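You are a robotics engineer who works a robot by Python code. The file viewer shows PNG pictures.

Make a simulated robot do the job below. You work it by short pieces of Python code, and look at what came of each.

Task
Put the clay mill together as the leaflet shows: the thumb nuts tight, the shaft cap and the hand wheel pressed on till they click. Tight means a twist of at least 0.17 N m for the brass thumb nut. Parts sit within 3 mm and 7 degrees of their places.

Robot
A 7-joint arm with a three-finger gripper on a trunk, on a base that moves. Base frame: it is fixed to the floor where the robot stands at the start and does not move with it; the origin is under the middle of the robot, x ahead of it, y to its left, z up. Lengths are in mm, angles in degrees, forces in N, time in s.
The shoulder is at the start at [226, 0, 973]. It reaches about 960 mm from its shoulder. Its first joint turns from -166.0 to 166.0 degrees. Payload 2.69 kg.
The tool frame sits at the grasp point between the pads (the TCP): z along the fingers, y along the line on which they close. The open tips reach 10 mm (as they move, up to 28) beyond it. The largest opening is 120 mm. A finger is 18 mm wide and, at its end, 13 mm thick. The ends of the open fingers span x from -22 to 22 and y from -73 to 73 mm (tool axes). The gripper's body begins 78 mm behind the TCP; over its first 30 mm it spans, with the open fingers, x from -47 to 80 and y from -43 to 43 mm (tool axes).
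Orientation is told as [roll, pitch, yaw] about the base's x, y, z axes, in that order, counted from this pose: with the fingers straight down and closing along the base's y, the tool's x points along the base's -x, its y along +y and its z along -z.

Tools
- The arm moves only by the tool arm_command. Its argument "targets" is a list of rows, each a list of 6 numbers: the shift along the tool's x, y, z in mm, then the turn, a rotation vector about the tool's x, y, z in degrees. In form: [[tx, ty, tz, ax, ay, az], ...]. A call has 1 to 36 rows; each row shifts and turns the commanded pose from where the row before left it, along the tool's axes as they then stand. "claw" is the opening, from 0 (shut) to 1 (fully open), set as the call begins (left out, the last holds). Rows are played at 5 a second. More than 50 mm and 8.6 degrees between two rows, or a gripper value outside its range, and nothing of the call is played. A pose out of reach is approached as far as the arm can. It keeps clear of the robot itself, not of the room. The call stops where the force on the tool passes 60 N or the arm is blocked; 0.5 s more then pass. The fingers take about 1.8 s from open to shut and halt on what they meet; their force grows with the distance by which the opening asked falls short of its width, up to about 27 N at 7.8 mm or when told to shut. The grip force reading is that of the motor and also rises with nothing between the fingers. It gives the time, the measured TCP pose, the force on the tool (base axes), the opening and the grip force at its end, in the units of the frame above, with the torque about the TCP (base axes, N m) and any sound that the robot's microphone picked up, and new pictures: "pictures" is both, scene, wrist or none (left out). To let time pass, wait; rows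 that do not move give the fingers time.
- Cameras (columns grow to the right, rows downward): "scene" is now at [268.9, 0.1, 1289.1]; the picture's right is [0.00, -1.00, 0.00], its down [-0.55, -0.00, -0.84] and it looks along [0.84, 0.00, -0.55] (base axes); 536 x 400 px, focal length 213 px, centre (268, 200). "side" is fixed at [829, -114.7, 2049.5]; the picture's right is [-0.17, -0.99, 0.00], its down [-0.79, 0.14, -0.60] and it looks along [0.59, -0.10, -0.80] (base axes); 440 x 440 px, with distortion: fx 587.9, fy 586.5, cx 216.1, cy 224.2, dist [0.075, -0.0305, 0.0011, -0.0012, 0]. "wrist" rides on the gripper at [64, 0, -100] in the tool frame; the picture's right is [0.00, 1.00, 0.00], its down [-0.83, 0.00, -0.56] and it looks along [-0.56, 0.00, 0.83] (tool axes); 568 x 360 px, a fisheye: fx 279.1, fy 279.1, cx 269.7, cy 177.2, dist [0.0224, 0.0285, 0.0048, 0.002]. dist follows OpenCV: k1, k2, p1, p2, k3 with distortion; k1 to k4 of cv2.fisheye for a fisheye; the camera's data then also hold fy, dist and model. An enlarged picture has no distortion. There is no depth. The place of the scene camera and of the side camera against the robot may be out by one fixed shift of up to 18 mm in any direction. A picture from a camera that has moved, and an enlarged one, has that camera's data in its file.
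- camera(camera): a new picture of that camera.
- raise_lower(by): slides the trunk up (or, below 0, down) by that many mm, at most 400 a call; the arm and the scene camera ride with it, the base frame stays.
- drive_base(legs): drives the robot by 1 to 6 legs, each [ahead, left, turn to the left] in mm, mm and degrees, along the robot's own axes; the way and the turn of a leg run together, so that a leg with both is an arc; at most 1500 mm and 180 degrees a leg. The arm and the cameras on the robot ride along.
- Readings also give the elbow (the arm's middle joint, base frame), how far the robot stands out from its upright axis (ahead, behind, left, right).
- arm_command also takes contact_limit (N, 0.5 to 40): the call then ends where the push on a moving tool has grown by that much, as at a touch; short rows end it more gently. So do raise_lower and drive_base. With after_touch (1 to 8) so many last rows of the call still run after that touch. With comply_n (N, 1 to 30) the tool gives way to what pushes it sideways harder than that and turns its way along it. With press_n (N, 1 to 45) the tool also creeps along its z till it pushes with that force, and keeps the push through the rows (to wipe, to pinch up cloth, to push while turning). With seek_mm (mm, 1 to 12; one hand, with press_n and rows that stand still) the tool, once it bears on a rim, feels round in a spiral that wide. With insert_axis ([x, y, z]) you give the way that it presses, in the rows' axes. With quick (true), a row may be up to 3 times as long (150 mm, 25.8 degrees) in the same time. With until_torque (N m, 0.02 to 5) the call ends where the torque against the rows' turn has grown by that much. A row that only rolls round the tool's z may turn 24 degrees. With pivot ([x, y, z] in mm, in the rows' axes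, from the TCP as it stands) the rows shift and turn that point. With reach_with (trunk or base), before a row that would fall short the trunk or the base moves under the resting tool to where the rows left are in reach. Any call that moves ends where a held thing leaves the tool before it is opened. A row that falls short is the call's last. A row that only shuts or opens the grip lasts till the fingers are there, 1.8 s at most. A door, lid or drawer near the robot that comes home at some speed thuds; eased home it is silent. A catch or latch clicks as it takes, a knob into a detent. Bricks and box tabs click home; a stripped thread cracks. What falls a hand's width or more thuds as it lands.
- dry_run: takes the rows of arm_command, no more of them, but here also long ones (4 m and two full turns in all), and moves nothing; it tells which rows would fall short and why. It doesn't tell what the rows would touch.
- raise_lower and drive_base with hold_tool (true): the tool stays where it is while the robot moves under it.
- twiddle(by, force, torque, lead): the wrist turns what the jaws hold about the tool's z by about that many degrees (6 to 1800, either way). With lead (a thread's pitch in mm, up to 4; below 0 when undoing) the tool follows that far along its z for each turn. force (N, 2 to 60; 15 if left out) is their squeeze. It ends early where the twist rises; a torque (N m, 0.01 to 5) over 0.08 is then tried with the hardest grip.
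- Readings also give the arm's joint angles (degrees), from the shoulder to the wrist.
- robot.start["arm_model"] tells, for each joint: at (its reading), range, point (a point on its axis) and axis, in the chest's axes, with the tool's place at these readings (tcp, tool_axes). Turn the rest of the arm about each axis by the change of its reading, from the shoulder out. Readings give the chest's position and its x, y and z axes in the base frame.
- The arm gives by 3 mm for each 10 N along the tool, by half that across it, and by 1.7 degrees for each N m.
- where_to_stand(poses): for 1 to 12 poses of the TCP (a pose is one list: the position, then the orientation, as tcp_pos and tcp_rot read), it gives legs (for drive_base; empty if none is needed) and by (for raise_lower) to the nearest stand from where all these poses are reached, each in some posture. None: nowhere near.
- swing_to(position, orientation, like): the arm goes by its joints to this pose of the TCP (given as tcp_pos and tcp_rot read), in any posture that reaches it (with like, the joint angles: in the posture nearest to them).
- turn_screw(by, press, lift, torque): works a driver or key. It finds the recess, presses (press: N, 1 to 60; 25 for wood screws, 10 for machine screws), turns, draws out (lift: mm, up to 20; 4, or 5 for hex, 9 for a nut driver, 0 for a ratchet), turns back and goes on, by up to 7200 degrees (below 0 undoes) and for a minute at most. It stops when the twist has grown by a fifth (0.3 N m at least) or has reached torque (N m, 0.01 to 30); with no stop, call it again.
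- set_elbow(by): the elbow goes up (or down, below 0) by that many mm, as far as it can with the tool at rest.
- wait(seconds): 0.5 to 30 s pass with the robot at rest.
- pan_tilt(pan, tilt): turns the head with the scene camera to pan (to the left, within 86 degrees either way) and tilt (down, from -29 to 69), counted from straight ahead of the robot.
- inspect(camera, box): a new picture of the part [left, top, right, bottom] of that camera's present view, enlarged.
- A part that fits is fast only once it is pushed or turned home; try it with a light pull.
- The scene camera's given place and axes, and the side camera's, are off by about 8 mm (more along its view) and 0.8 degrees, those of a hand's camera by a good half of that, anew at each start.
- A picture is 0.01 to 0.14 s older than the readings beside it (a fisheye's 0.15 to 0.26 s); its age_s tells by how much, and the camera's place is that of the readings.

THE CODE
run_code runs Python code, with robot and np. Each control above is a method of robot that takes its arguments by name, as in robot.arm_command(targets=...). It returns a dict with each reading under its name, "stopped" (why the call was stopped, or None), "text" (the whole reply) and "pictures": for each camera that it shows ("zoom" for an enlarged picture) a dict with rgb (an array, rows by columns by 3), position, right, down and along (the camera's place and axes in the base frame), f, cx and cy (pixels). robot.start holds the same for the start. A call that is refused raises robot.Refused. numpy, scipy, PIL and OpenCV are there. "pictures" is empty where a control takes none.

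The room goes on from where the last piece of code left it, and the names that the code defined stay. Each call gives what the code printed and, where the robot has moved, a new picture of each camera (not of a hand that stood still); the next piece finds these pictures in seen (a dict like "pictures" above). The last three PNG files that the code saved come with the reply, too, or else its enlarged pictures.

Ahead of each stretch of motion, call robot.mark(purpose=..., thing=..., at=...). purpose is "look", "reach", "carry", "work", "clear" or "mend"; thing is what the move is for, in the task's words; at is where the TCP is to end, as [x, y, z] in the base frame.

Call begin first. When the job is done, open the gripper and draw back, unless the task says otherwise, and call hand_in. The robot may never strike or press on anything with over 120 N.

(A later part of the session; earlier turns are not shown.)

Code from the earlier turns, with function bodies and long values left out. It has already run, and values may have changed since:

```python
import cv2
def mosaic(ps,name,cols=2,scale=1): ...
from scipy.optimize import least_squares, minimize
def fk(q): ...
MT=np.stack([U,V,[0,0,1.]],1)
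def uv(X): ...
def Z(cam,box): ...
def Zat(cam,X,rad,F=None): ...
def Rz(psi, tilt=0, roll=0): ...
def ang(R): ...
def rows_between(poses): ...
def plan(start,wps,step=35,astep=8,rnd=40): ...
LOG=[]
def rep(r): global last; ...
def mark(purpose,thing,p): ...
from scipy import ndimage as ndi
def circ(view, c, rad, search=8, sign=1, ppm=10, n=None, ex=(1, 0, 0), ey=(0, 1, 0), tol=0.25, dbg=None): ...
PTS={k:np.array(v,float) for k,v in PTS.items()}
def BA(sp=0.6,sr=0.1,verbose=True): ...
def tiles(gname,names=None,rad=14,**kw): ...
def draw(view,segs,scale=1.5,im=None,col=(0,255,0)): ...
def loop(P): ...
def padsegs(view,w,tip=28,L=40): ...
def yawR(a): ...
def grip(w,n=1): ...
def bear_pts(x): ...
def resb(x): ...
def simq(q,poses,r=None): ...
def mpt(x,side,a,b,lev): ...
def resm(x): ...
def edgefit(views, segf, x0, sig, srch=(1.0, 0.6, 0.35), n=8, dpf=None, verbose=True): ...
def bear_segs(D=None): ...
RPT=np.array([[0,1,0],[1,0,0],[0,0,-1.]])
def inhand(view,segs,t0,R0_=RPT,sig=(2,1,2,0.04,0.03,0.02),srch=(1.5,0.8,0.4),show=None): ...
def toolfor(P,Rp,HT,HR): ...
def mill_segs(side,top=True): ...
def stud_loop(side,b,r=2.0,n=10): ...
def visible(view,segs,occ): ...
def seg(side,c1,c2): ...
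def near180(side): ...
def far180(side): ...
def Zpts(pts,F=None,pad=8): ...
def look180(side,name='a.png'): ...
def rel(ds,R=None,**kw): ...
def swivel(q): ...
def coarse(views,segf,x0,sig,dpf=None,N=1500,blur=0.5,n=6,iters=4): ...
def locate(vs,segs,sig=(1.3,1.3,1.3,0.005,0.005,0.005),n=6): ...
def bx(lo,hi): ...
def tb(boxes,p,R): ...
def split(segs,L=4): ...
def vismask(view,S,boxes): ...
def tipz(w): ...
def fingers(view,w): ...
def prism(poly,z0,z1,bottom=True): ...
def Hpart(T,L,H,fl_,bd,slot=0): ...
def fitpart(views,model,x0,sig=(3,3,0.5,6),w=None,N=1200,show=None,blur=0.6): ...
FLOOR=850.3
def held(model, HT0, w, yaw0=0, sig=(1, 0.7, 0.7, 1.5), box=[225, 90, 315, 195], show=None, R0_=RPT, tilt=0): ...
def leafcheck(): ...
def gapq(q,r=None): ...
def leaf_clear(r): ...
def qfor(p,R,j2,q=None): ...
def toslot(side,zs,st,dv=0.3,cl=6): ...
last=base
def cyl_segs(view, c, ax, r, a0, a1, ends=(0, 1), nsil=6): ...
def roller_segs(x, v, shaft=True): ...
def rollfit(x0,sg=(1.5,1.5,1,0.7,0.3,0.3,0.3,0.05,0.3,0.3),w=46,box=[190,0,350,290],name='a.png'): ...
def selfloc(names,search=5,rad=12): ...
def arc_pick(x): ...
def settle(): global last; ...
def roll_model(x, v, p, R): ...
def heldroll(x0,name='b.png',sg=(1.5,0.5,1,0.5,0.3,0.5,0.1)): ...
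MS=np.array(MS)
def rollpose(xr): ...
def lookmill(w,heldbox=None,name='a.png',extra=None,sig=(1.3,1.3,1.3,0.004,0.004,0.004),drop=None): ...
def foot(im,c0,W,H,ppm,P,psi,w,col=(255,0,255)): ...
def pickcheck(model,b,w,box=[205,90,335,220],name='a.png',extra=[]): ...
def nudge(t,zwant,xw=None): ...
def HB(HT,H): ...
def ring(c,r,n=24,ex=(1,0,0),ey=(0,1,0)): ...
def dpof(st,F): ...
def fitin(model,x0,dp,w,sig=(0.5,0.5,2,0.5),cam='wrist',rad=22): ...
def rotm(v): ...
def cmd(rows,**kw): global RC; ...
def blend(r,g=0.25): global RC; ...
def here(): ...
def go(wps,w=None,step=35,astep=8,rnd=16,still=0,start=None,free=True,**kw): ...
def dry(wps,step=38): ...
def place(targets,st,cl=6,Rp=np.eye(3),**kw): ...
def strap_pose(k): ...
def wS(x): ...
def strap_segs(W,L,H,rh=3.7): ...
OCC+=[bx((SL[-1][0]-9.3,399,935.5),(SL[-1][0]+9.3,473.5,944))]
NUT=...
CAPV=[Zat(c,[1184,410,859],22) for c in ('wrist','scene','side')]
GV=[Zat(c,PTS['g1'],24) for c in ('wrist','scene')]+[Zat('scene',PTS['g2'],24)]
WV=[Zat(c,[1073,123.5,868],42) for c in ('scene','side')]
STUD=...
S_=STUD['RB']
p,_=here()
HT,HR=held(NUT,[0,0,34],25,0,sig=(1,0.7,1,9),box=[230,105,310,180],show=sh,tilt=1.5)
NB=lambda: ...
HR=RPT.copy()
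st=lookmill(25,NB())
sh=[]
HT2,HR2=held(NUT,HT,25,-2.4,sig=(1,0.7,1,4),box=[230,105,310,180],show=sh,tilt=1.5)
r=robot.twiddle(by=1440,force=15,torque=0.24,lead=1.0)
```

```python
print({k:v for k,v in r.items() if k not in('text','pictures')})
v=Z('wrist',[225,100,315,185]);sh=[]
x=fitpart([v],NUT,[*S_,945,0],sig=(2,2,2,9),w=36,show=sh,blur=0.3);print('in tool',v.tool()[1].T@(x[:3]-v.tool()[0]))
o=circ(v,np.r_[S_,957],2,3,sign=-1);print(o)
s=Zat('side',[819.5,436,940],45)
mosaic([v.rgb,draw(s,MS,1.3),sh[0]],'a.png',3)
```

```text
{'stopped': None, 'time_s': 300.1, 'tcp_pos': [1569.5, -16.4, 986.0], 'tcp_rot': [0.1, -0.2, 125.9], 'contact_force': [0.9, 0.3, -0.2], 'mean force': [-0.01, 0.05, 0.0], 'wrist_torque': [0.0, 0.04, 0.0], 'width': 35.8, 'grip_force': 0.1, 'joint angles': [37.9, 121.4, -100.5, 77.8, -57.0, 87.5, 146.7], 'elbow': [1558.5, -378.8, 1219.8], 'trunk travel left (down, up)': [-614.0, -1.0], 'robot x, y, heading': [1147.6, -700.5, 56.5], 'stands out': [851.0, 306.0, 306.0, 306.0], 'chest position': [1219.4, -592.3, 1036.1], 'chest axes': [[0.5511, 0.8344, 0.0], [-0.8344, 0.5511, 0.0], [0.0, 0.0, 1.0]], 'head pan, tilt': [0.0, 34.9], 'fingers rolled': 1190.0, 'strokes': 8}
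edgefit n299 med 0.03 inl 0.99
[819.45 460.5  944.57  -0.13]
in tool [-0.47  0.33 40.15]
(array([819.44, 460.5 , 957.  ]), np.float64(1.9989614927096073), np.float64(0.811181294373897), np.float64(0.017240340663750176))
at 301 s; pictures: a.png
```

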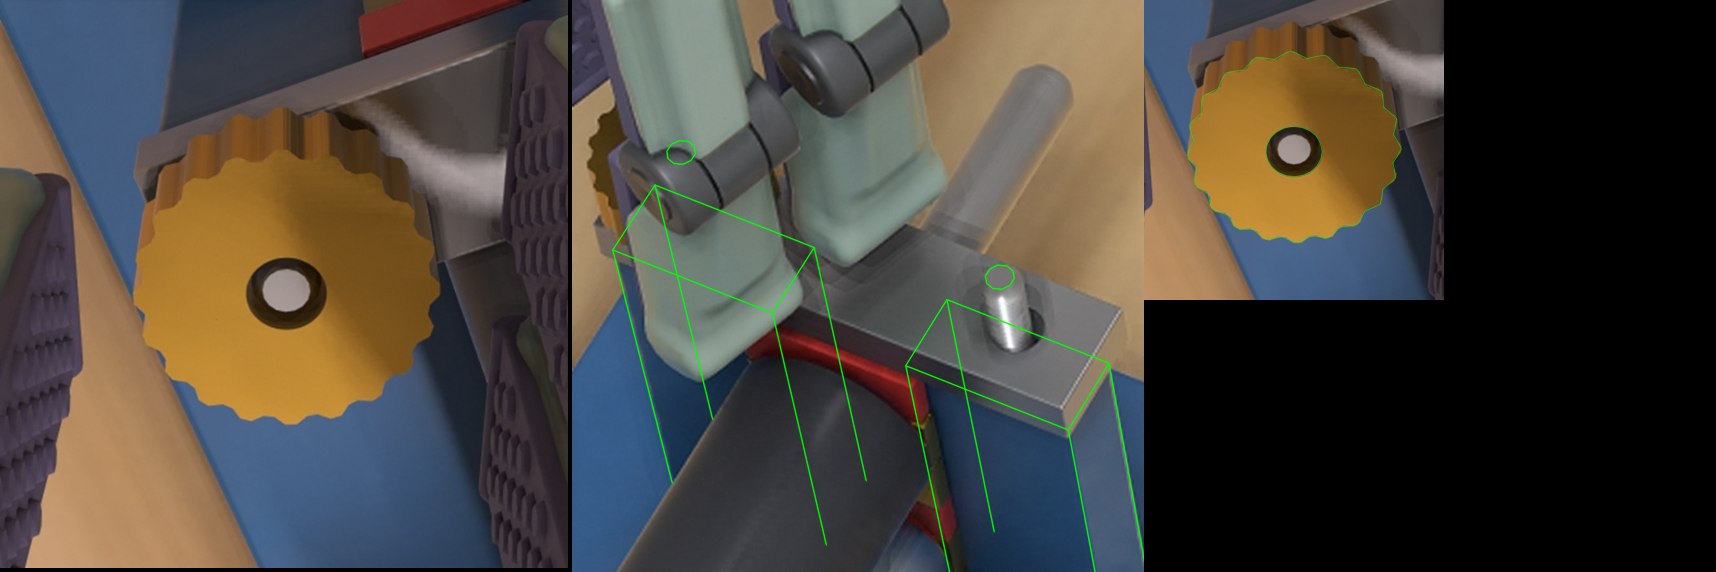

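```python
def rollrows(a,step=24):
    n=int(np.ceil(abs(a)/step-1e-6));return [[0,0,0,0,0,a/n]]*n
def nutlook(S_,z,w,show=None):
    v=Z('wrist',[228,102,312,182]);x=fitpart([v],NUT,[*S_,z,0],sig=(1.5,1.5,1.5,9),w=w,show=show,blur=0.3,N=700);p,R=v.tool();t=R.T@(x[:3]-p)
    o=circ(v,np.r_[x[:2],x[2]+12.6],2,3,sign=-1);d=None
    if o and o[2]>0.5:
        q=v.proj(o[0]);dz=least_squares(lambda z:(v.proj(np.r_[x[:2],z])-q)[0],[957.]).x[0];d=x[2]+13.1-dz
    print('nut in tool',t,'top above stud',d);return t,d
rows=[[0,0,5.8,0,0,0]]+rollrows(-150)
r=cmd(rows,claw=31.5/120);rep(r);settle();sh=[];t,d=nutlook(S_,944.6,31,sh);mosaic(sh,'a.png',1,2)
```

```text
t303 cam [819.96 460.02 980.41] [139.96  -0.21  -0.18] tcp-cam [-1.68  0.79  0.09] F [ 0.55 -0.47 -0.5 ] T [-0.02 -0.01  0.05] w 31.5 g 0.1
    q [38.2, 105.3, -81.1, 78.3, -76.5, 101.6, 3.1] elbow [1031.  179. 1134.] leaf 30 trunk -1.0 stop: None ["joints allow a turn about the tool's z of: [170.0, -170.0]"]
edgefit n300 med 0.03 inl 0.98
[820.38 460.48 946.18  -0.14]
nut in tool [ 0.17  0.42 34.34] top above stud 0.6337331076534838
at 303 s; pictures: scene, wrist, side, a.png
```

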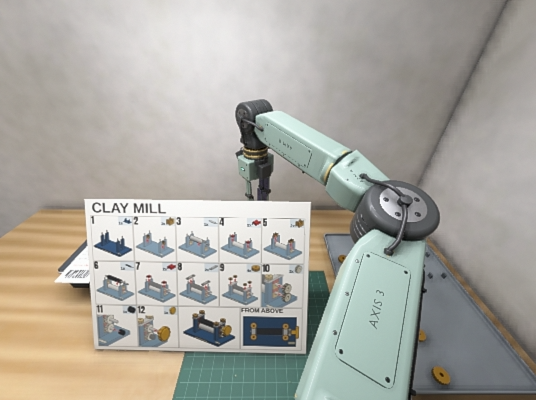

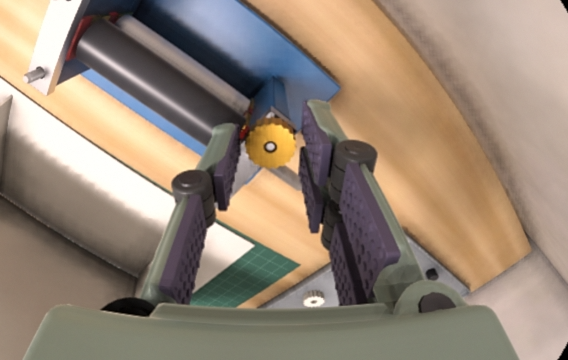

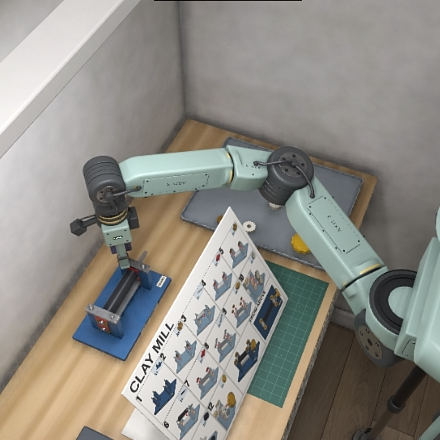

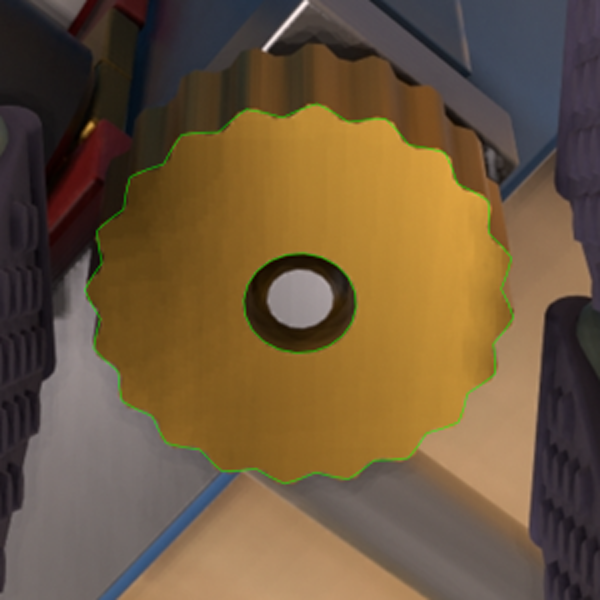

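```python
r=cmd([[0]*6]+rollrows(160,12),claw=18/120,until_torque=0.2);rep(r);print(r['wrist_torque']);settle();sh=[];t,d=nutlook(S_,944.2,25,sh);mosaic(sh,'a.png',1,2);print(last['wrist_torque'],last['contact_force'],last['mean force'])
```

```text
t307 cam [818.95 461.09 978.74] [300.01   0.3    0.07] tcp-cam [-0.06  1.68  1.76] F [-0.42  1.89  0.3 ] T [ 0.   -0.02  0.03] w 23.5 g 15.4
    q [38.9, 116.0, -94.1, 78.5, -63.8, 91.1, 159.5] elbow [1019.  163. 1191.] leaf 58 trunk -1.0 stop: None ["joints allow a turn about the tool's z of: [10.0, -330.0]"]
[-0.01, -0.02, 0.03]
edgefit n266 med 0.03 inl 1.00
[819.14 460.72 944.94   3.59]
nut in tool [-0.41  1.08 34.53] top above stud 0.1952117430483895
[0.02, -0.02, 0.03] [1.5, 2.6, 0.4] [1.42, 2.62, 0.08]
at 308 s; pictures: scene, wrist, side, a.png
```

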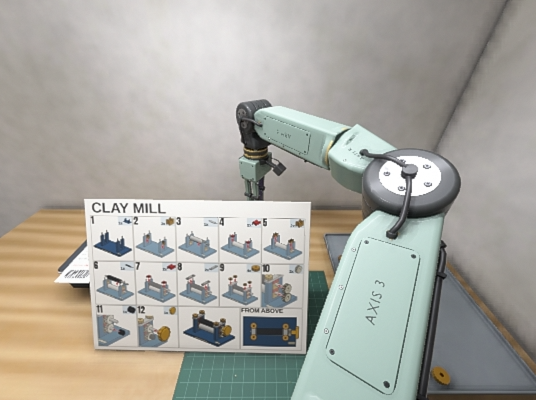

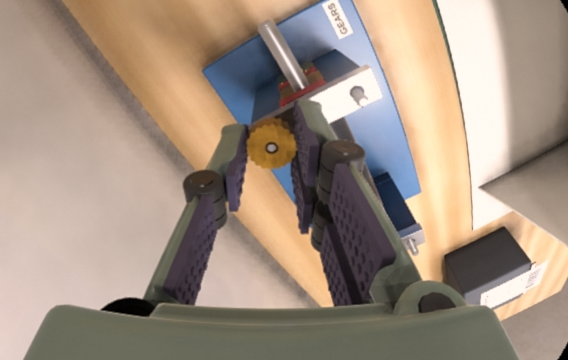

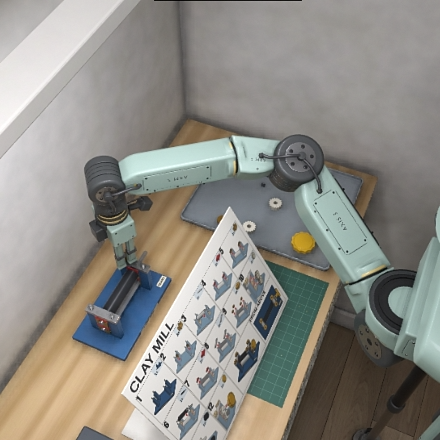

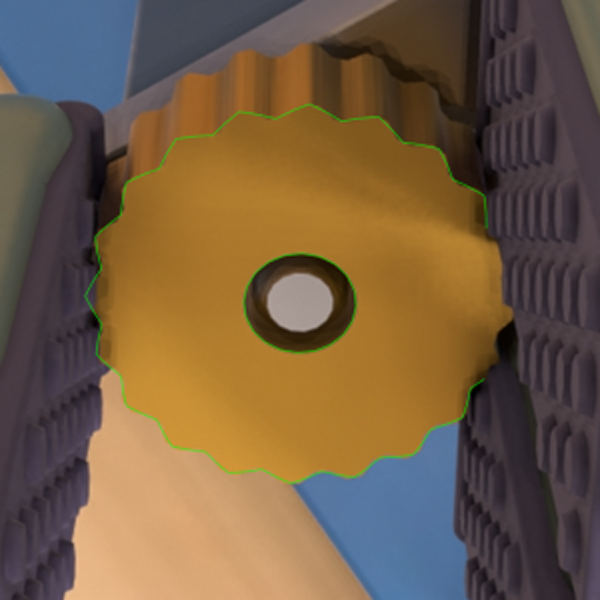

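```python
r=cmd([[0]*6]+rollrows(-150),claw=31.5/120);rep(r)
r=cmd([[0]*6]+rollrows(150,8),claw=16/120,until_torque=0.2);rep(r);print(r['wrist_torque']);settle();sh=[];t,d=nutlook(S_,944.0,25,sh);mosaic(sh,'a.png',1,2);print(last['wrist_torque'],last['contact_force'],last['mean force'])
```

```text
t310 cam [819.68 461.34 980.94] [150.08  -0.02  -0.04] tcp-cam [-0.53 -0.92  0.66] F [-0.97  1.28 -0.1 ] T [-0.01  0.01 -0.05] w 31.6 g 0.1
    q [38.4, 106.1, -82.0, 78.3, -75.5, 100.7, 12.9] elbow [1031.  178. 1142.] leaf 32 trunk -1.0 stop: None ["joints allow a turn about the tool's z of: [160.0, -180.0]"]
t316 cam [820.05 460.56 980.05] [283.82   0.15  -0.17] tcp-cam [-0.58  0.8   0.65] F [2.14 0.58 0.2 ] T [ 0.06 -0.04 -0.15] w 22.9 g 20.5
    q [38.8, 114.2, -92.0, 78.5, -66.1, 93.0, 144.2] elbow [1025.  167. 1184.] leaf 53 trunk -1.0 stop: stopped in row 20: the torque grew by the amount asked; the commanded pose is now the measured one ["joints allow a turn about the tool's z of: [30.0, -320.0]", 'stopped in row 20: the torque grew by the amount asked; the commanded pose is now the measured one']
[0.03, -0.07, -0.15]
edgefit n268 med 0.03 inl 0.97
[818.6  460.19 944.88   0.07]
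nut in tool [-1.43  0.82 35.15] top above stud -0.06958303021986012
[0.05, 0.02, -0.17] [1.0, -0.2, 1.0] [1.47, 0.24, 0.42]
at 316 s; pictures: scene, wrist, side, a.png
```

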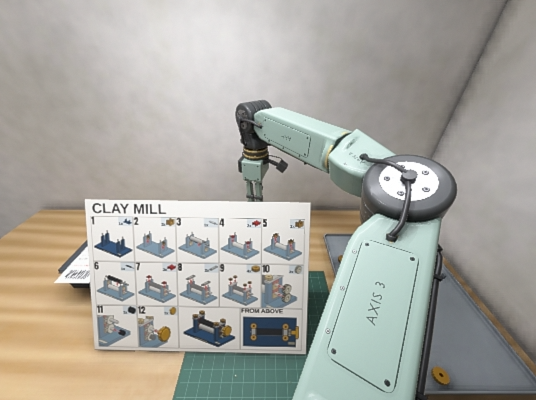

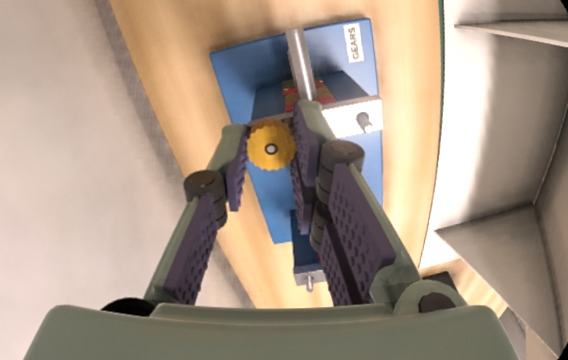

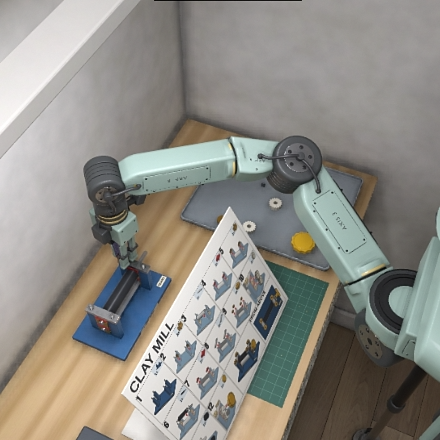

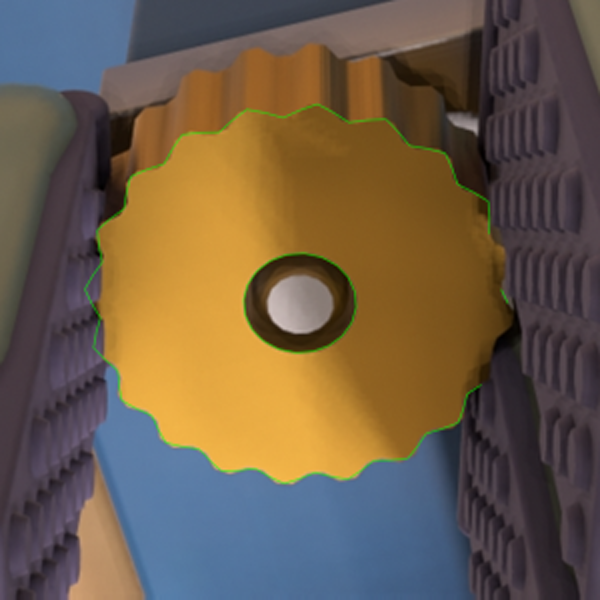

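```python
c=robot.camera(camera='wrist');print([k for k in c if k!='pictures'])
r=cmd([[0]*6]+rollrows(16,2),claw=0,until_torque=0.1);rep(r);print(r['wrist_torque'])
T=[settle()['wrist_torque'][2] for i in range(2)];print(T,last['mean force'])
sh=[];t,d=nutlook(S_,944.0,25,sh);mosaic(sh,'a.png',1,2)
```

```text
['stopped', 'text', 'taken']
t317 cam [821.11 461.45 979.48] [284.27   0.05  -0.31] tcp-cam [-1.77 -0.07  1.22] F [0.44 0.06 0.5 ] T [-0.13  0.01 -0.13] w 22.9 g 26.3
    q [38.7, 114.3, -92.2, 78.4, -66.1, 93.0, 144.6] elbow [1022.  167. 1183.] leaf 53 trunk -1.0 stop: stopped in row 3: the torque grew by the amount asked; the commanded pose is now the measured one ["joints allow a turn about the tool's z of: [30.0, -320.0]", 'stopped in row 3: the torque grew by the amount asked; the commanded pose is now the measured one']
[-0.1, 0.08, -0.13]
[-0.06, -0.02] [0.27, -0.14, 0.28]
edgefit n266 med 0.03 inl 0.97
[819.8  461.03 944.39   0.17]
nut in tool [-1.37  0.78 35.13] top above stud -0.06708455240459443
at 318 s; pictures: scene, wrist, side, a.png
```

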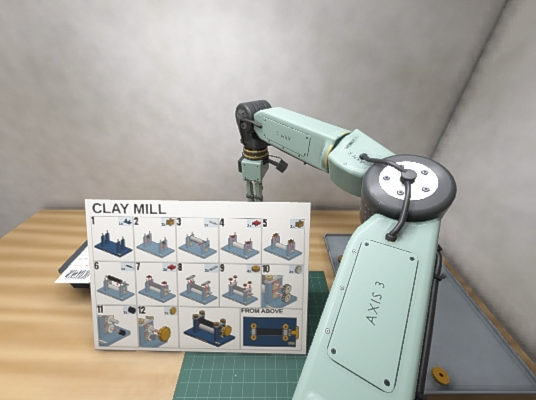

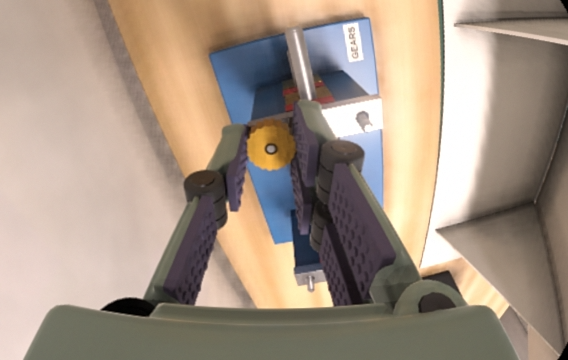

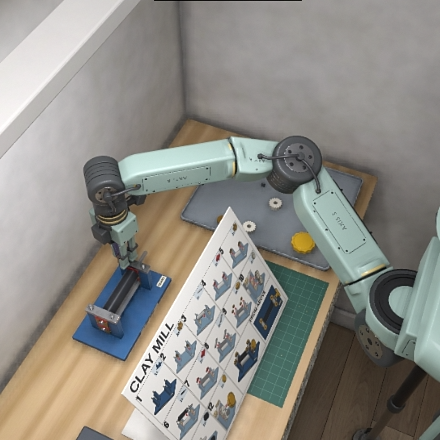

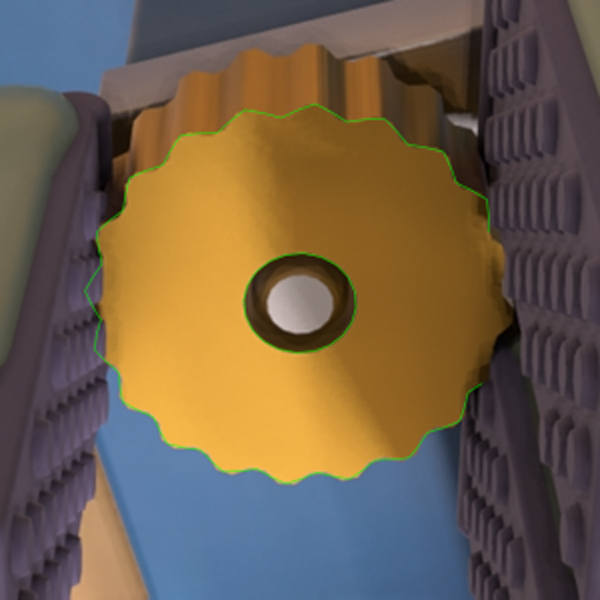

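```python
r=cmd(rollrows(18,2),until_torque=0.25);rep(r);print(r['wrist_torque'])
settle();print(last['wrist_torque'],last['mean force'])
sh=[];t,d=nutlook(S_,944.0,25,sh);mosaic(sh,'a.png',1,2)
```

```text
t319 cam [820.98 462.12 979.36] [288.32  -0.2   -0.54] tcp-cam [-1.61 -0.95  1.44] F [-0.11 -1.28 -0.1 ] T [ 0.05 -0.06 -0.13] w 22.9 g 26.8
    q [38.5, 114.7, -92.8, 78.1, -65.6, 93.0, 148.4] elbow [1023.  166. 1188.] leaf 54 trunk -1.0 stop: stopped in row 3: the torque grew by the amount asked; the commanded pose is now the measured one ["joints allow a turn about the tool's z of: [20.0, -320.0]", 'stopped in row 3: the torque grew by the amount asked; the commanded pose is now the measured one']
[0.01, -0.08, -0.13]
[0.0, -0.14, -0.07] [-0.09, -0.54, 0.24]
edgefit n269 med 0.03 inl 0.99
[819.6  462.09 943.98   0.15]
nut in tool [-1.61  0.48 35.29] top above stud -0.07371682261282331
at 320 s; pictures: scene, wrist, side, a.png
```

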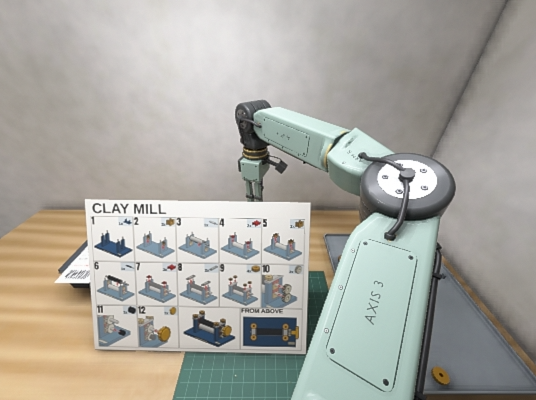

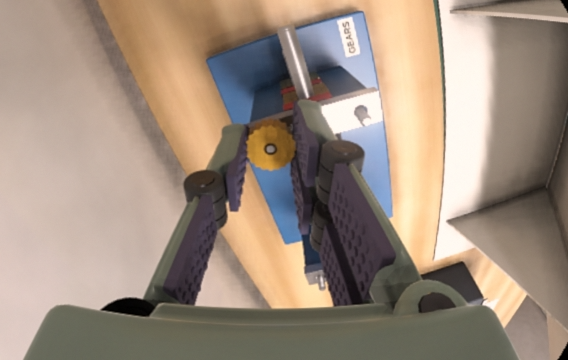

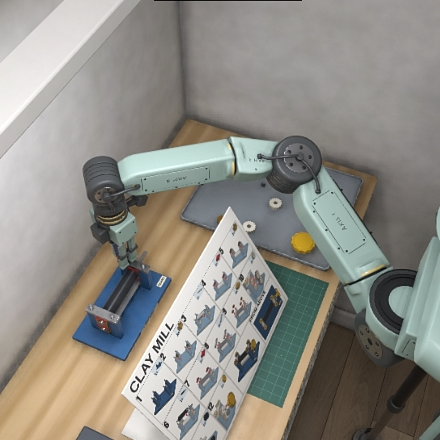

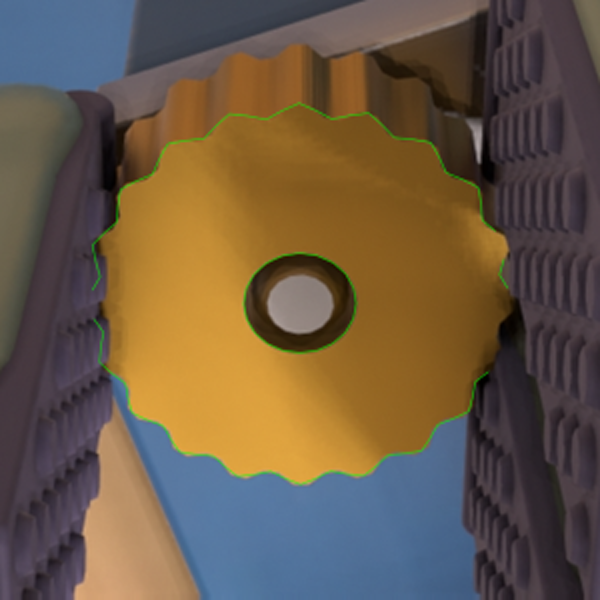

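```python
for L in LOG[-60:]: print(round(L[0]),L[3].round(0),ang(L[4])[0].round(0),L[5])
```

```text
116 [819. 435. 944.] 180.0 [42.7, 106.9, -86.2, 87.5, -73.0, 94.4, 46.0]
121 [1316.  123.  906.] 85.0 [111.9, 98.3, -81.8, 95.3, -80.6, 97.0, -110.3]
122 [1317.  128.  894.] 85.0 [111.6, 97.4, -82.8, 95.7, -81.5, 96.0, -109.9]
123 [1317.  128.  894.] 85.0 [111.6, 97.4, -82.8, 95.7, -81.5, 96.0, -109.9]
128 [ 810.  437. 1010.] 180.0 [40.4, 115.3, -86.5, 81.7, -65.9, 96.8, 43.8]
129 [687. 433. 992.] 180.0 [25.8, 114.7, -90.0, 78.6, -66.0, 94.7, 54.2]
130 [687. 433. 992.] 180.0 [24.8, 123.5, -101.3, 78.6, -55.2, 87.1, 49.8]
133 [686. 436. 946.] 180.0 [25.7, 114.2, -95.9, 81.1, -65.1, 88.7, 54.0]
134 [687. 436. 947.] 180.0 [26.0, 114.1, -95.7, 81.3, -65.0, 88.3, 53.9]
139 [1303.  315.  912.] 180.0 [81.6, 101.2, -88.0, 68.3, -80.4, 96.1, -12.4]
141 [1298.  316.  888.] 180.0 [82.1, 99.5, -89.1, 70.3, -81.5, 94.2, -11.2]
142 [1298.  316.  888.] 180.0 [82.1, 99.5, -89.1, 70.3, -81.5, 94.2, -11.2]
146 [757. 435. 984.] 90.0 [34.4, 107.9, -82.3, 82.7, -73.0, 99.7, -38.6]
147 [757. 436. 984.] 90.0 [34.7, 119.2, -95.3, 82.9, -60.4, 89.0, -43.1]
150 [757. 435. 943.] 90.0 [35.6, 111.8, -91.7, 86.2, -68.5, 89.7, -39.6]
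152 [757. 435. 943.] 90.0 [35.6, 111.8, -91.7, 86.2, -68.5, 89.8, -39.6]
153 [ 859.  432. 1006.] 105.0 [46.8, 113.7, -84.7, 83.5, -66.7, 97.2, -35.4]
158 [1262.   91.  904.] 246.0 [120.1, 101.0, -82.1, 109.5, -76.9, 93.7, 56.8]
160 [1263.   95.  885.] 246.0 [119.3, 99.8, -84.1, 109.7, -78.8, 92.3, 57.2]
161 [1263.   95.  884.] 246.0 [119.3, 99.7, -84.1, 109.7, -78.8, 92.3, 57.2]
165 [820. 438. 974.] 180.0 [42.0, 109.0, -84.5, 84.9, -71.5, 97.2, 45.1]
167 [819. 432. 966.] 180.0 [42.9, 108.3, -84.6, 86.7, -71.7, 96.1, 45.9]
168 [819. 432. 966.] 180.0 [42.9, 108.3, -84.6, 86.7, -71.7, 96.2, 45.8]
173 [1307.   87.  906.] 303.0 [118.8, 108.4, -89.4, 101.2, -72.1, 86.9, 105.7]
174 [1310.   88.  903.] 303.0 [118.6, 108.3, -89.7, 101.1, -72.3, 86.7, 105.9]
175 [1308.   90.  906.] 303.0 [117.7, 110.0, -90.4, 102.6, -74.5, 86.4, 107.6]
177 [1306.   89.  885.] 303.0 [117.8, 108.6, -92.1, 103.8, -76.1, 84.8, 108.4]
178 [1306.   89.  884.] 303.0 [117.7, 108.7, -92.2, 103.8, -76.0, 84.8, 108.9]
183 [ 810.  429. 1012.] 180.0 [43.5, 111.8, -80.7, 87.9, -71.5, 96.9, 47.7]
184 [ 810.  428. 1011.] 180.0 [44.4, 121.7, -90.7, 87.8, -61.3, 87.8, 43.6]
186 [687. 430. 983.] 180.0 [28.5, 112.7, -87.0, 84.4, -70.8, 92.6, 57.5]
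186 [687. 429. 984.] 180.0 [27.9, 122.3, -98.1, 84.3, -60.1, 84.0, 53.5]
189 [688. 427. 966.] 180.0 [28.6, 118.5, -95.9, 86.3, -64.2, 84.4, 55.9]
190 [687. 427. 966.] 180.0 [28.6, 118.6, -95.9, 86.3, -64.2, 84.4, 55.9]
194 [1181.  329.  900.] 209.0 [82.4, 102.7, -88.8, 88.9, -77.3, 91.5, 36.6]
196 [1177.  328.  884.] 209.0 [82.6, 101.8, -89.8, 90.1, -78.2, 90.3, 37.4]
196 [1177.  328.  884.] 209.0 [82.6, 101.8, -89.8, 90.1, -78.2, 90.3, 37.4]
200 [ 819.  434. 1000.] 180.0 [42.0, 112.5, -84.9, 83.6, -68.1, 97.3, 44.1]
202 [820. 435. 971.] 180.0 [43.0, 110.4, -86.5, 86.4, -69.8, 94.4, 44.9]
204 [821. 434. 970.] 179.0 [43.0, 110.4, -86.5, 86.3, -69.8, 94.5, 44.8]
208 [1244.  141.  899.] 107.0 [112.1, 98.7, -81.7, 107.4, -79.2, 95.4, -76.3]
210 [1246.  143.  885.] 107.0 [111.7, 97.7, -83.2, 107.7, -80.6, 94.3, -76.0]
210 [1246.  143.  885.] 107.0 [111.7, 97.7, -83.2, 107.7, -80.6, 94.3, -76.0]
216 [ 690.  437. 1004.] 180.0 [25.6, 113.7, -87.9, 77.2, -67.5, 96.8, 53.6]
216 [ 690.  437. 1005.] 180.0 [24.9, 122.5, -99.3, 77.1, -56.5, 89.1, 49.4]
219 [687. 437. 972.] 180.0 [25.8, 115.5, -94.6, 79.7, -63.9, 90.4, 53.1]
220 [687. 437. 972.] 180.0 [25.7, 115.5, -94.6, 79.7, -63.9, 90.4, 53.1]
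221 [ 687.  434. 1003.] 180.0 [25.2, 113.0, -87.2, 77.0, -67.9, 97.6, 54.0]
225 [1080.  395.  902.] 180.0 [69.4, 102.5, -88.1, 87.6, -77.4, 92.6, 18.9]
226 [1079.  393.  885.] 180.0 [69.6, 101.2, -89.3, 88.6, -78.6, 91.1, 19.3]
228 [1078.  393.  886.] 180.0 [70.0, 101.2, -89.1, 89.2, -78.8, 90.6, 19.5]
230 [ 820.  462. 1007.] 180.0 [38.2, 111.8, -85.6, 76.2, -69.8, 98.9, 40.6]
233 [820. 460. 982.] 180.0 [38.8, 110.2, -86.7, 78.2, -70.6, 97.1, 41.9]
300 [820. 461. 985.] 290.0 [37.9, 121.4, -100.5, 77.8, -57.0, 87.5, 146.7]
303 [820. 460. 980.] 140.0 [38.2, 105.3, -81.1, 78.3, -76.5, 101.6, 3.1]
307 [819. 461. 979.] 300.0 [38.9, 116.0, -94.1, 78.5, -63.8, 91.1, 159.5]
310 [820. 461. 981.] 150.0 [38.4, 106.1, -82.0, 78.3, -75.5, 100.7, 12.9]
316 [820. 461. 980.] 284.0 [38.8, 114.2, -92.0, 78.5, -66.1, 93.0, 144.2]
317 [821. 461. 979.] 284.0 [38.7, 114.3, -92.2, 78.4, -66.1, 93.0, 144.6]
319 [821. 462. 979.] 288.0 [38.5, 114.7, -92.8, 78.1, -65.6, 93.0, 148.4]
at 320 s; pictures: none, as the robot has not moved
```

```python
import copy
def shifted(du,dv=0):
    r=dict(last);r['chest position']=list(np.array(last['chest position'])+MT@np.array([du,dv,0]));return r
L0=last
def elb(q,r):
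    C=np.array(r['chest position']);A=np.array(r['chest axes']).T;return uv(C+A@fk(q)[2][3])
for du in (0,60,100,140):
    last=L0;rr=shifted(du);last=rr
    for k in ('RF','LB','LF'):
        print(du,k,[(j2,round(gapq(qfor([*STUD[k],980],Rz(180),j2),rr))) for j2 in (103,106,109,112,115)],'j7',qfor([*STUD[k],980],Rz(180),109).round(0))
    for n in ('n3','n4'):
        q=qfor([*PTS[n][:2],884],Rz(200),100,[112,100,-83,107,-80,94,10]);print('   ',n,q.round(0),elb(q,rr).round(0))
last=L0
```

```text
0 RF [(103, 33), (106, 39), (109, 46), (112, 53), (115, 61)] j7 [ 46. 109. -82.  91. -71.  97.  48.]
0 LB [(103, -27), (106, -11), (109, 0), (112, 6), (115, 20)] j7 [ 23. 109. -87.  73. -72.  98.  52.]
0 LF [(103, -19), (106, -4), (109, 11), (112, 21), (115, 34)] j7 [ 29. 109. -84.  86. -71.  97.  60.]
    n3 [114. 100. -82. 121. -77.  91.  28.] [1185. -222. 1104.]
    n4 [126. 100. -81. 128. -76.  91.  23.] [1154. -291. 1105.]
60 RF [(103, 46), (106, 51), (109, 57), (112, 62), (115, 68)] j7 [ 38. 109. -82.  90. -71.  97.  54.]
60 LB [(103, -29), (106, -14), (109, 0), (112, 2), (115, 14)] j7 [ 14. 109. -89.  67. -73.  98.  54.]
60 LF [(103, -15), (106, -3), (109, 10), (112, 19), (115, 30)] j7 [ 20. 109. -85.  80. -72.  98.  63.]
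    n3 [112. 100. -80. 130. -76.  91.  38.] [1247. -213. 1105.]
    n4 [125. 100. -78. 137. -75.  91.  33.] [1215. -288. 1106.]
100 RF [(103, 54), (106, 58), (109, 63), (112, 68), (115, 73)] j7 [ 33. 109. -83.  88. -71.  97.  57.]
100 LB [(103, -28), (106, -14), (109, 0), (112, 0), (115, 11)] j7 [  8. 109. -91.  62. -73.  98.  55.]
100 LF [(103, -12), (106, -1), (109, 11), (112, 20), (115, 29)] j7 [ 14. 109. -86.  76. -72.  98.  64.]
    n3 [110. 100. -79. 134. -75.  91.  46.] [1290. -201. 1106.]
    n4 [124. 100. -76. 142. -73.  90.  40.] [1260. -279. 1107.]
140 RF [(103, 60), (106, 65), (109, 69), (112, 73), (115, 78)] j7 [ 28. 109. -84.  85. -71.  97.  60.]
140 LB [(103, -29), (106, -15), (109, -1), (112, 0), (115, 9)] j7 [  1. 109. -93.  55. -73.  98.  55.]
140 LF [(103, -11), (106, -1), (109, 11), (112, 20), (115, 28)] j7 [  7. 109. -88.  70. -73.  98.  65.]
    n3 [107. 100. -78. 139. -74.  91.  53.] [1335. -181. 1106.]
    n4 [121. 100. -74. 147. -71.  90.  48.] [1307. -263. 1108.]
at 320 s; pictures: none, as the robot has not moved
```

```python
MS0=MS.copy()
def addnut(k,yaw):
    global MS,OCC
    c=np.r_[STUD[k],943.85];MS=np.r_[MS,c+NUT[0]@yawR(yaw).T]
    OCC+=[(c+[0,0,8.2],yawR(a),np.array([11.2,4.7,4.7])) for a in (0,45,90,135)]
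addnut('RB',0.15)
mark('clear','thumb nut',[*S_,1004])
RC=None;blend(last)
grip(33)
p,R=here()
mark('reach','thumb nut',[*PTS['n2'][:2],884])
go([([p[0],p[1],1004],R),([960,425,1000],Rz(262)),([*PTS['n2'][:2],935],Rz(235)),([*PTS['n2'][:2],903],Rz(235))],w=37,rnd=20)
settle()
def hovernut(n,w):
    v=Zat('wrist',PTS[n],20);sh=[]
    x=fitpart([v],NUT,[*PTS[n][:2],FLOOR,0],sig=(2.5,2.5,1.5,9),w=w,show=sh,blur=0.3);p,R=v.tool();t=R.T@(x[:3]-p);print('in tool',t);mosaic(sh,'a.png',1,1.5);return x,t
x,t=hovernut('n2',37)
```

```text
t320 cam [819.47 461.62 979.92] [287.6   -0.15  -0.5 ] tcp-cam [-0.32 -0.49  0.88] F [-0.17  0.25 -0.2 ] T [0.02 0.   0.02] w 32.9 g 0.2
    q [38.5, 114.6, -92.7, 78.2, -65.7, 93.0, 147.8] elbow [1023.  166. 1188.] leaf 53 trunk -1.0 stop: None ['mean force: [-0.31, -0.26, 0.28]', "joints allow a turn about the tool's z of: [20.0, -320.0]"]
t323 cam [1066.21  332.42  903.88] [234.5   -0.05   0.27] tcp-cam [-0.98 -0.33 -0.98] F [-0.06  0.08 -0.1 ] T [ 0.01  0.02 -0.02] w 37.3 g 0.1
    q [78.6, 101.6, -84.4, 102.2, -77.3, 92.9, 79.5] elbow [1184.   -8. 1116.] leaf 114 trunk -1.0 stop: None ["joints allow a turn about the tool's z of: [90.0, -250.0]"]
    aim error [ 0.81 -0.43 -0.16] cmd [234.92  -0.     0.07]
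edgefit n300 med 0.02 inl 1.00
[1064.7   332.54  851.68   14.87]
in tool [-0.92 -0.68 52.41]
at 324 s; pictures: scene, wrist, side, a.png
```

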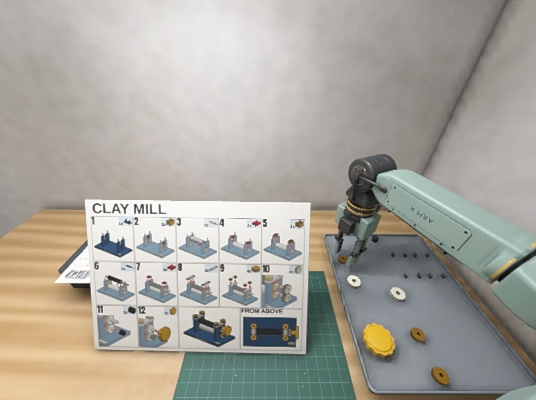

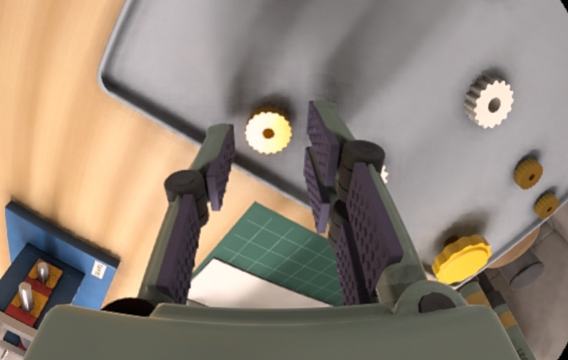

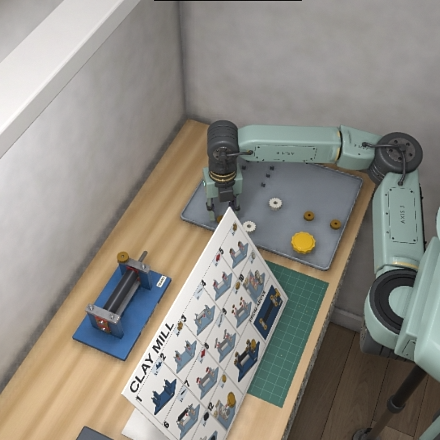

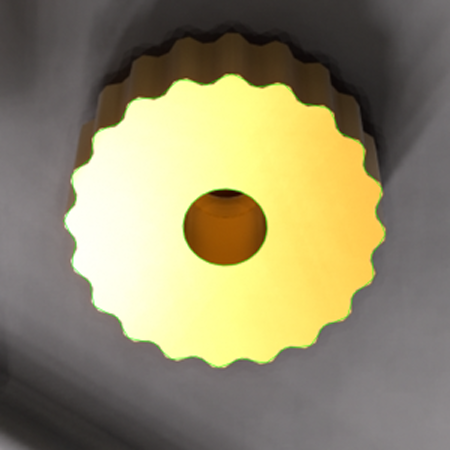

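```python
WV.append(Zat('wrist',[1073,123.5,868],40));SHV=[Zat('wrist',[845,436,905],36)];GV.append(Zat('wrist',PTS['g2'],24))
r=cmd([[t[0],t[1]-0.3,t[2]-33.3-8,0,0,0],[0,0,8,0,0,0]],contact_limit=4);rep(r)
grip(18)
S_=STUD['RF'];PS=138
mark('carry','thumb nut',[*S_,982])
p,R=here()
go([([p[0],p[1],925],R),([1000,400,1006],Rz(195)),([*S_,1006],Rz(PS))],rnd=30)
settle()
def hoverstud():
    global HT,HR,st
    sh=[];HT,HR=held(NUT,[0.3,0.4,34],25,0,sig=(1,0.7,1,9),box=[230,105,310,180],show=sh,tilt=1.5)
    st=lookmill(25,NB());print('nut bottom',st[0]+st[1]@HT,'axis',(st[1]@HR[:,2]).round(3));HR=RPT.copy()
hoverstud()
mosaic([WV[-1].rgb,SHV[0].rgb,GV[-1].rgb],'b.png',3)
```

```text
t326 cam [1064.55  333.83  883.67] [234.66  -0.09   0.24] tcp-cam [-0.57 -0.04  0.93] F [-0.5   0.03 -0.6 ] T [-0.01  0.    0.04] w 37.3 g 0.1
    q [78.4, 100.3, -86.1, 102.8, -78.9, 91.4, 79.9] elbow [1188.   -6. 1106.] leaf 112 trunk -1.0 stop: None ["joints allow a turn about the tool's z of: [90.0, -250.0]"]
t327 cam [1064.56  333.82  883.58] [234.65  -0.1    0.23] tcp-cam [-0.58 -0.03  0.92] F [ 0.39 -0.22 -0.3 ] T [-0.   -0.01  0.  ] w 23.0 g 15.3
    q [78.4, 100.3, -86.2, 102.8, -78.9, 91.4, 79.9] elbow [1188.   -6. 1106.] leaf 112 trunk -1.0 stop: None ['mean force: [-0.19, -0.13, 0.19]', "joints allow a turn about the tool's z of: [90.0, -250.0]"]
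t330 cam [ 819.86  412.18 1006.66] [137.64  -0.32  -0.12] tcp-cam [-0.24 -0.47  0.54] F [-0.28 -1.03 -0.9 ] T [-0.01 -0.04 -0.01] w 23.0 g 16.0
    q [43.6, 105.4, -75.2, 88.5, -74.4, 104.8, 7.0] elbow [1059.  160. 1143.] leaf 47 trunk -1.0 stop: None ["joints allow a turn about the tool's z of: [170.0, -180.0]"]
    aim error [0.69 0.65 0.38] cmd [137.93  -0.05  -0.04]
edgefit n269 med 0.03 inl 0.99
held [-1.1   0.65 32.56] [2.81 0.38 0.21]
edgefit n366 med 0.04 inl 0.98
dp [-0.25 -0.52 -0.4 ] [ 0.17  0.07 -0.03]
nut bottom [821.43 411.16 972.98] axis [0.01 0.   1.  ]
at 331 s; pictures: scene, wrist, side, a.png, b.png
```

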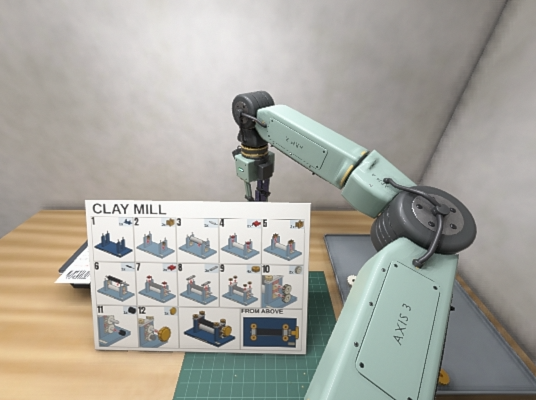

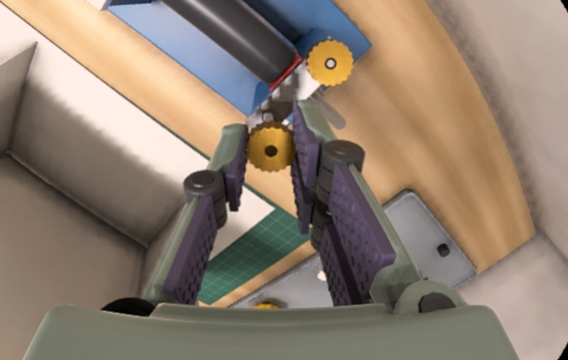

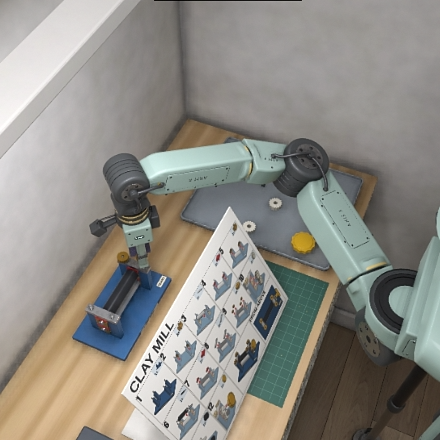

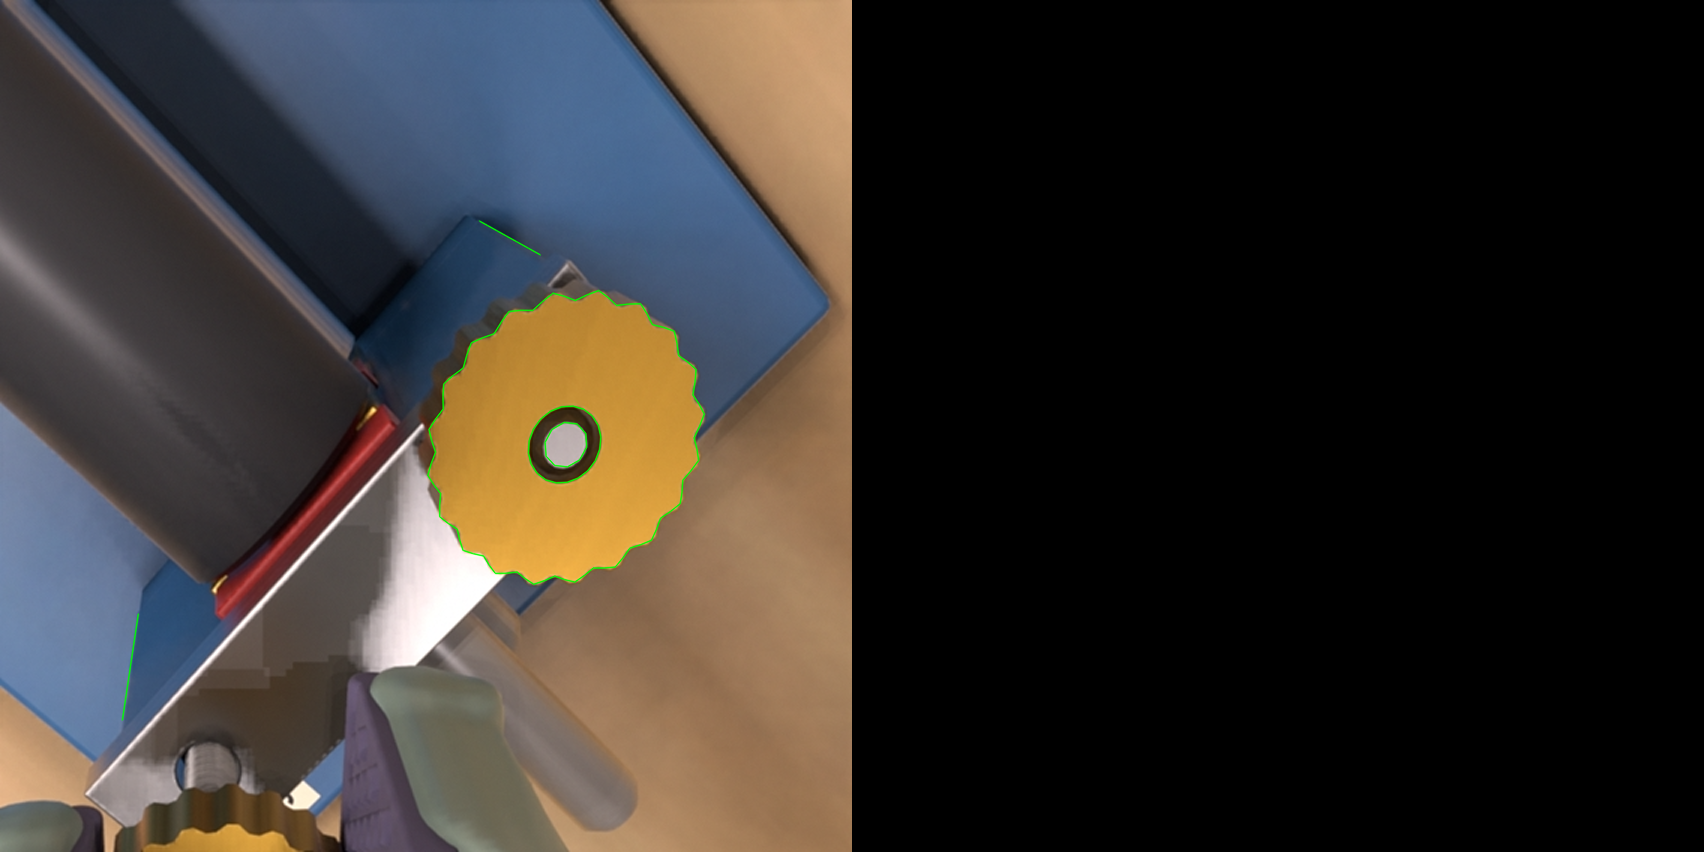

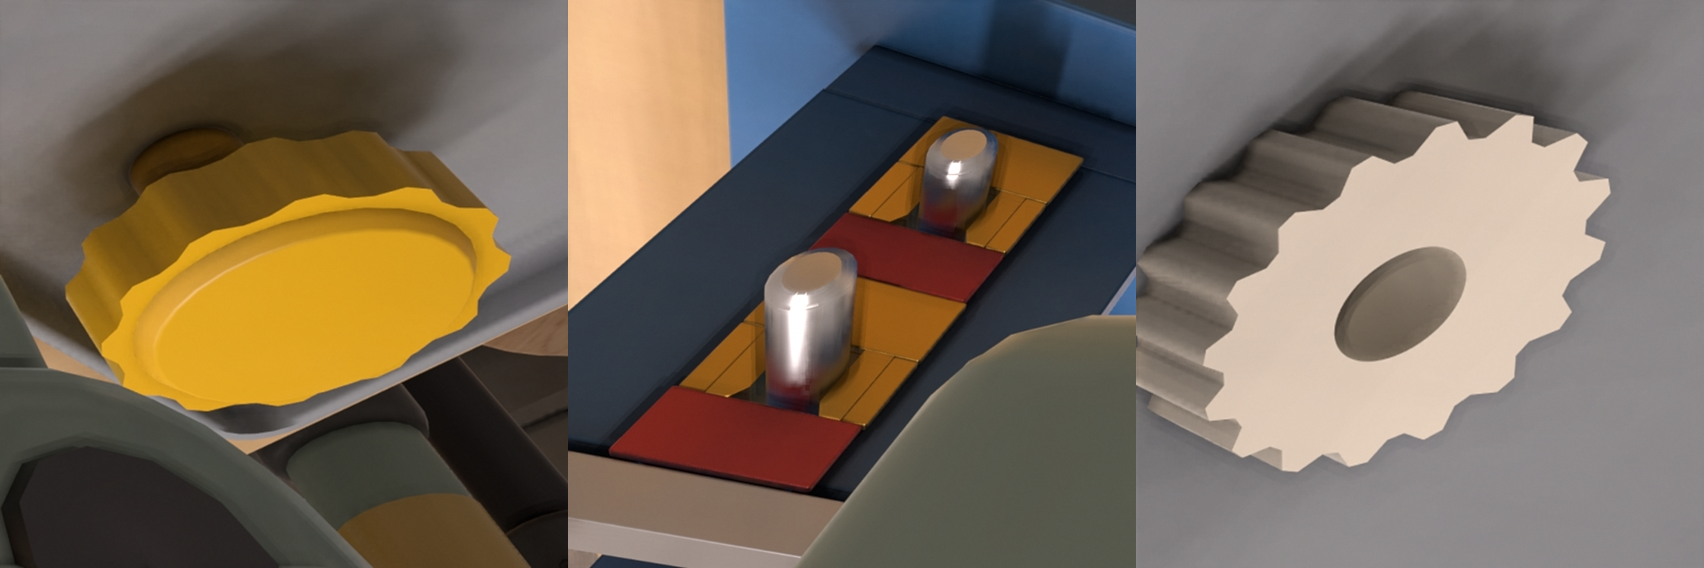

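```python
def setnut(PS):
    global st
    r=place([[*S_,961],[*S_,957],[*S_,953],[*S_,949],[*S_,946]],st,cl=3,Rp=Rz(PS)@RPT)
    settle();sh=[];t,d=nutlook(S_,948,25,sh);mosaic(sh,'a.png',1,1.5);print(last['mean force']);return t,d
def nutlook(S_,z,w,show=None):
    v=Z('wrist',[228,102,312,182]);x=fitpart([v],NUT,[*S_,z,0],sig=(1.5,1.5,1.5,9),w=w,show=show,blur=0.3,N=700);p,R=v.tool();t=R.T@(x[:3]-p)
    top=x[2]+13.1;best=None
    for dz in (0,1.3,2.6,3.9):
        C=np.r_[x[:2],top-dz];S=np.array(ring(C,2.0,16));o=v.pose()[0]
        hit=o+(S.mean(1)-o)*((top-o[2])/(C[2]-o[2]));S=S[np.linalg.norm(hit[:,:2]-x[:2],axis=1)<3.2]
        g=ndi.gaussian_filter(v.rgb.astype(float).sum(2),1)
        for e in np.arange(-0.7,0.71,0.02):
            M=S.mean(1)-[0,0,e];N_=(M-C)*[1,1,0]/2;a,b=v.proj(M-0.1*N_+0.02*N_),v.proj(M+0.1*N_+0.02*N_)
            sc=np.abs(ndi.map_coordinates(g,a.T[::-1],order=1)-ndi.map_coordinates(g,b.T[::-1],order=1));sc=np.sqrt(sc).mean()
            if best is None or sc>best[0]: best=(sc,dz+e)
    d=best[1]
    if show is not None: show.append(cv2.resize(draw(v,ring(np.r_[x[:2],top-d],2.0,16),2)[350:790,350:790],(300,300)))
    print('nut in tool',t,'top above stud %.2f (%.1f)'%(d,best[0]),'phase %.1f'%(x[3]%18));return t,d
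t,d=setnut(PS)
```

```text
t332 cam [817.72 410.86 985.57] [137.78  -0.13  -0.09] tcp-cam [0.02 0.08 2.03] F [ 2.39  0.03 -1.2 ] T [ 0.03 -0.05 -0.03] w 23.0 g 15.6
    q [44.6, 106.9, -79.3, 90.4, -72.8, 100.1, 7.2] elbow [1064.  155. 1147.] leaf 43 trunk -1.0 stop: stopped in row 5: the force on the tool changed by as much as was asked; the commanded pose now lies on the row's line, as far along as the tool got ["joints allow a turn about the tool's z of: [170.0, -180.0]", "stopped in row 5: the force on the tool changed by as much as was asked; the commanded pose now lies on the row's line, as far along as the tool got"]
edgefit n272 med 0.03 inl 0.97
[819.04 410.45 952.76 -14.41]
nut in tool [-1.2   0.72 32.77] top above stud 4.52 (3.9) phase 3.6
[0.61, -1.78, -0.19]
at 333 s; pictures: scene, wrist, side, a.png
```

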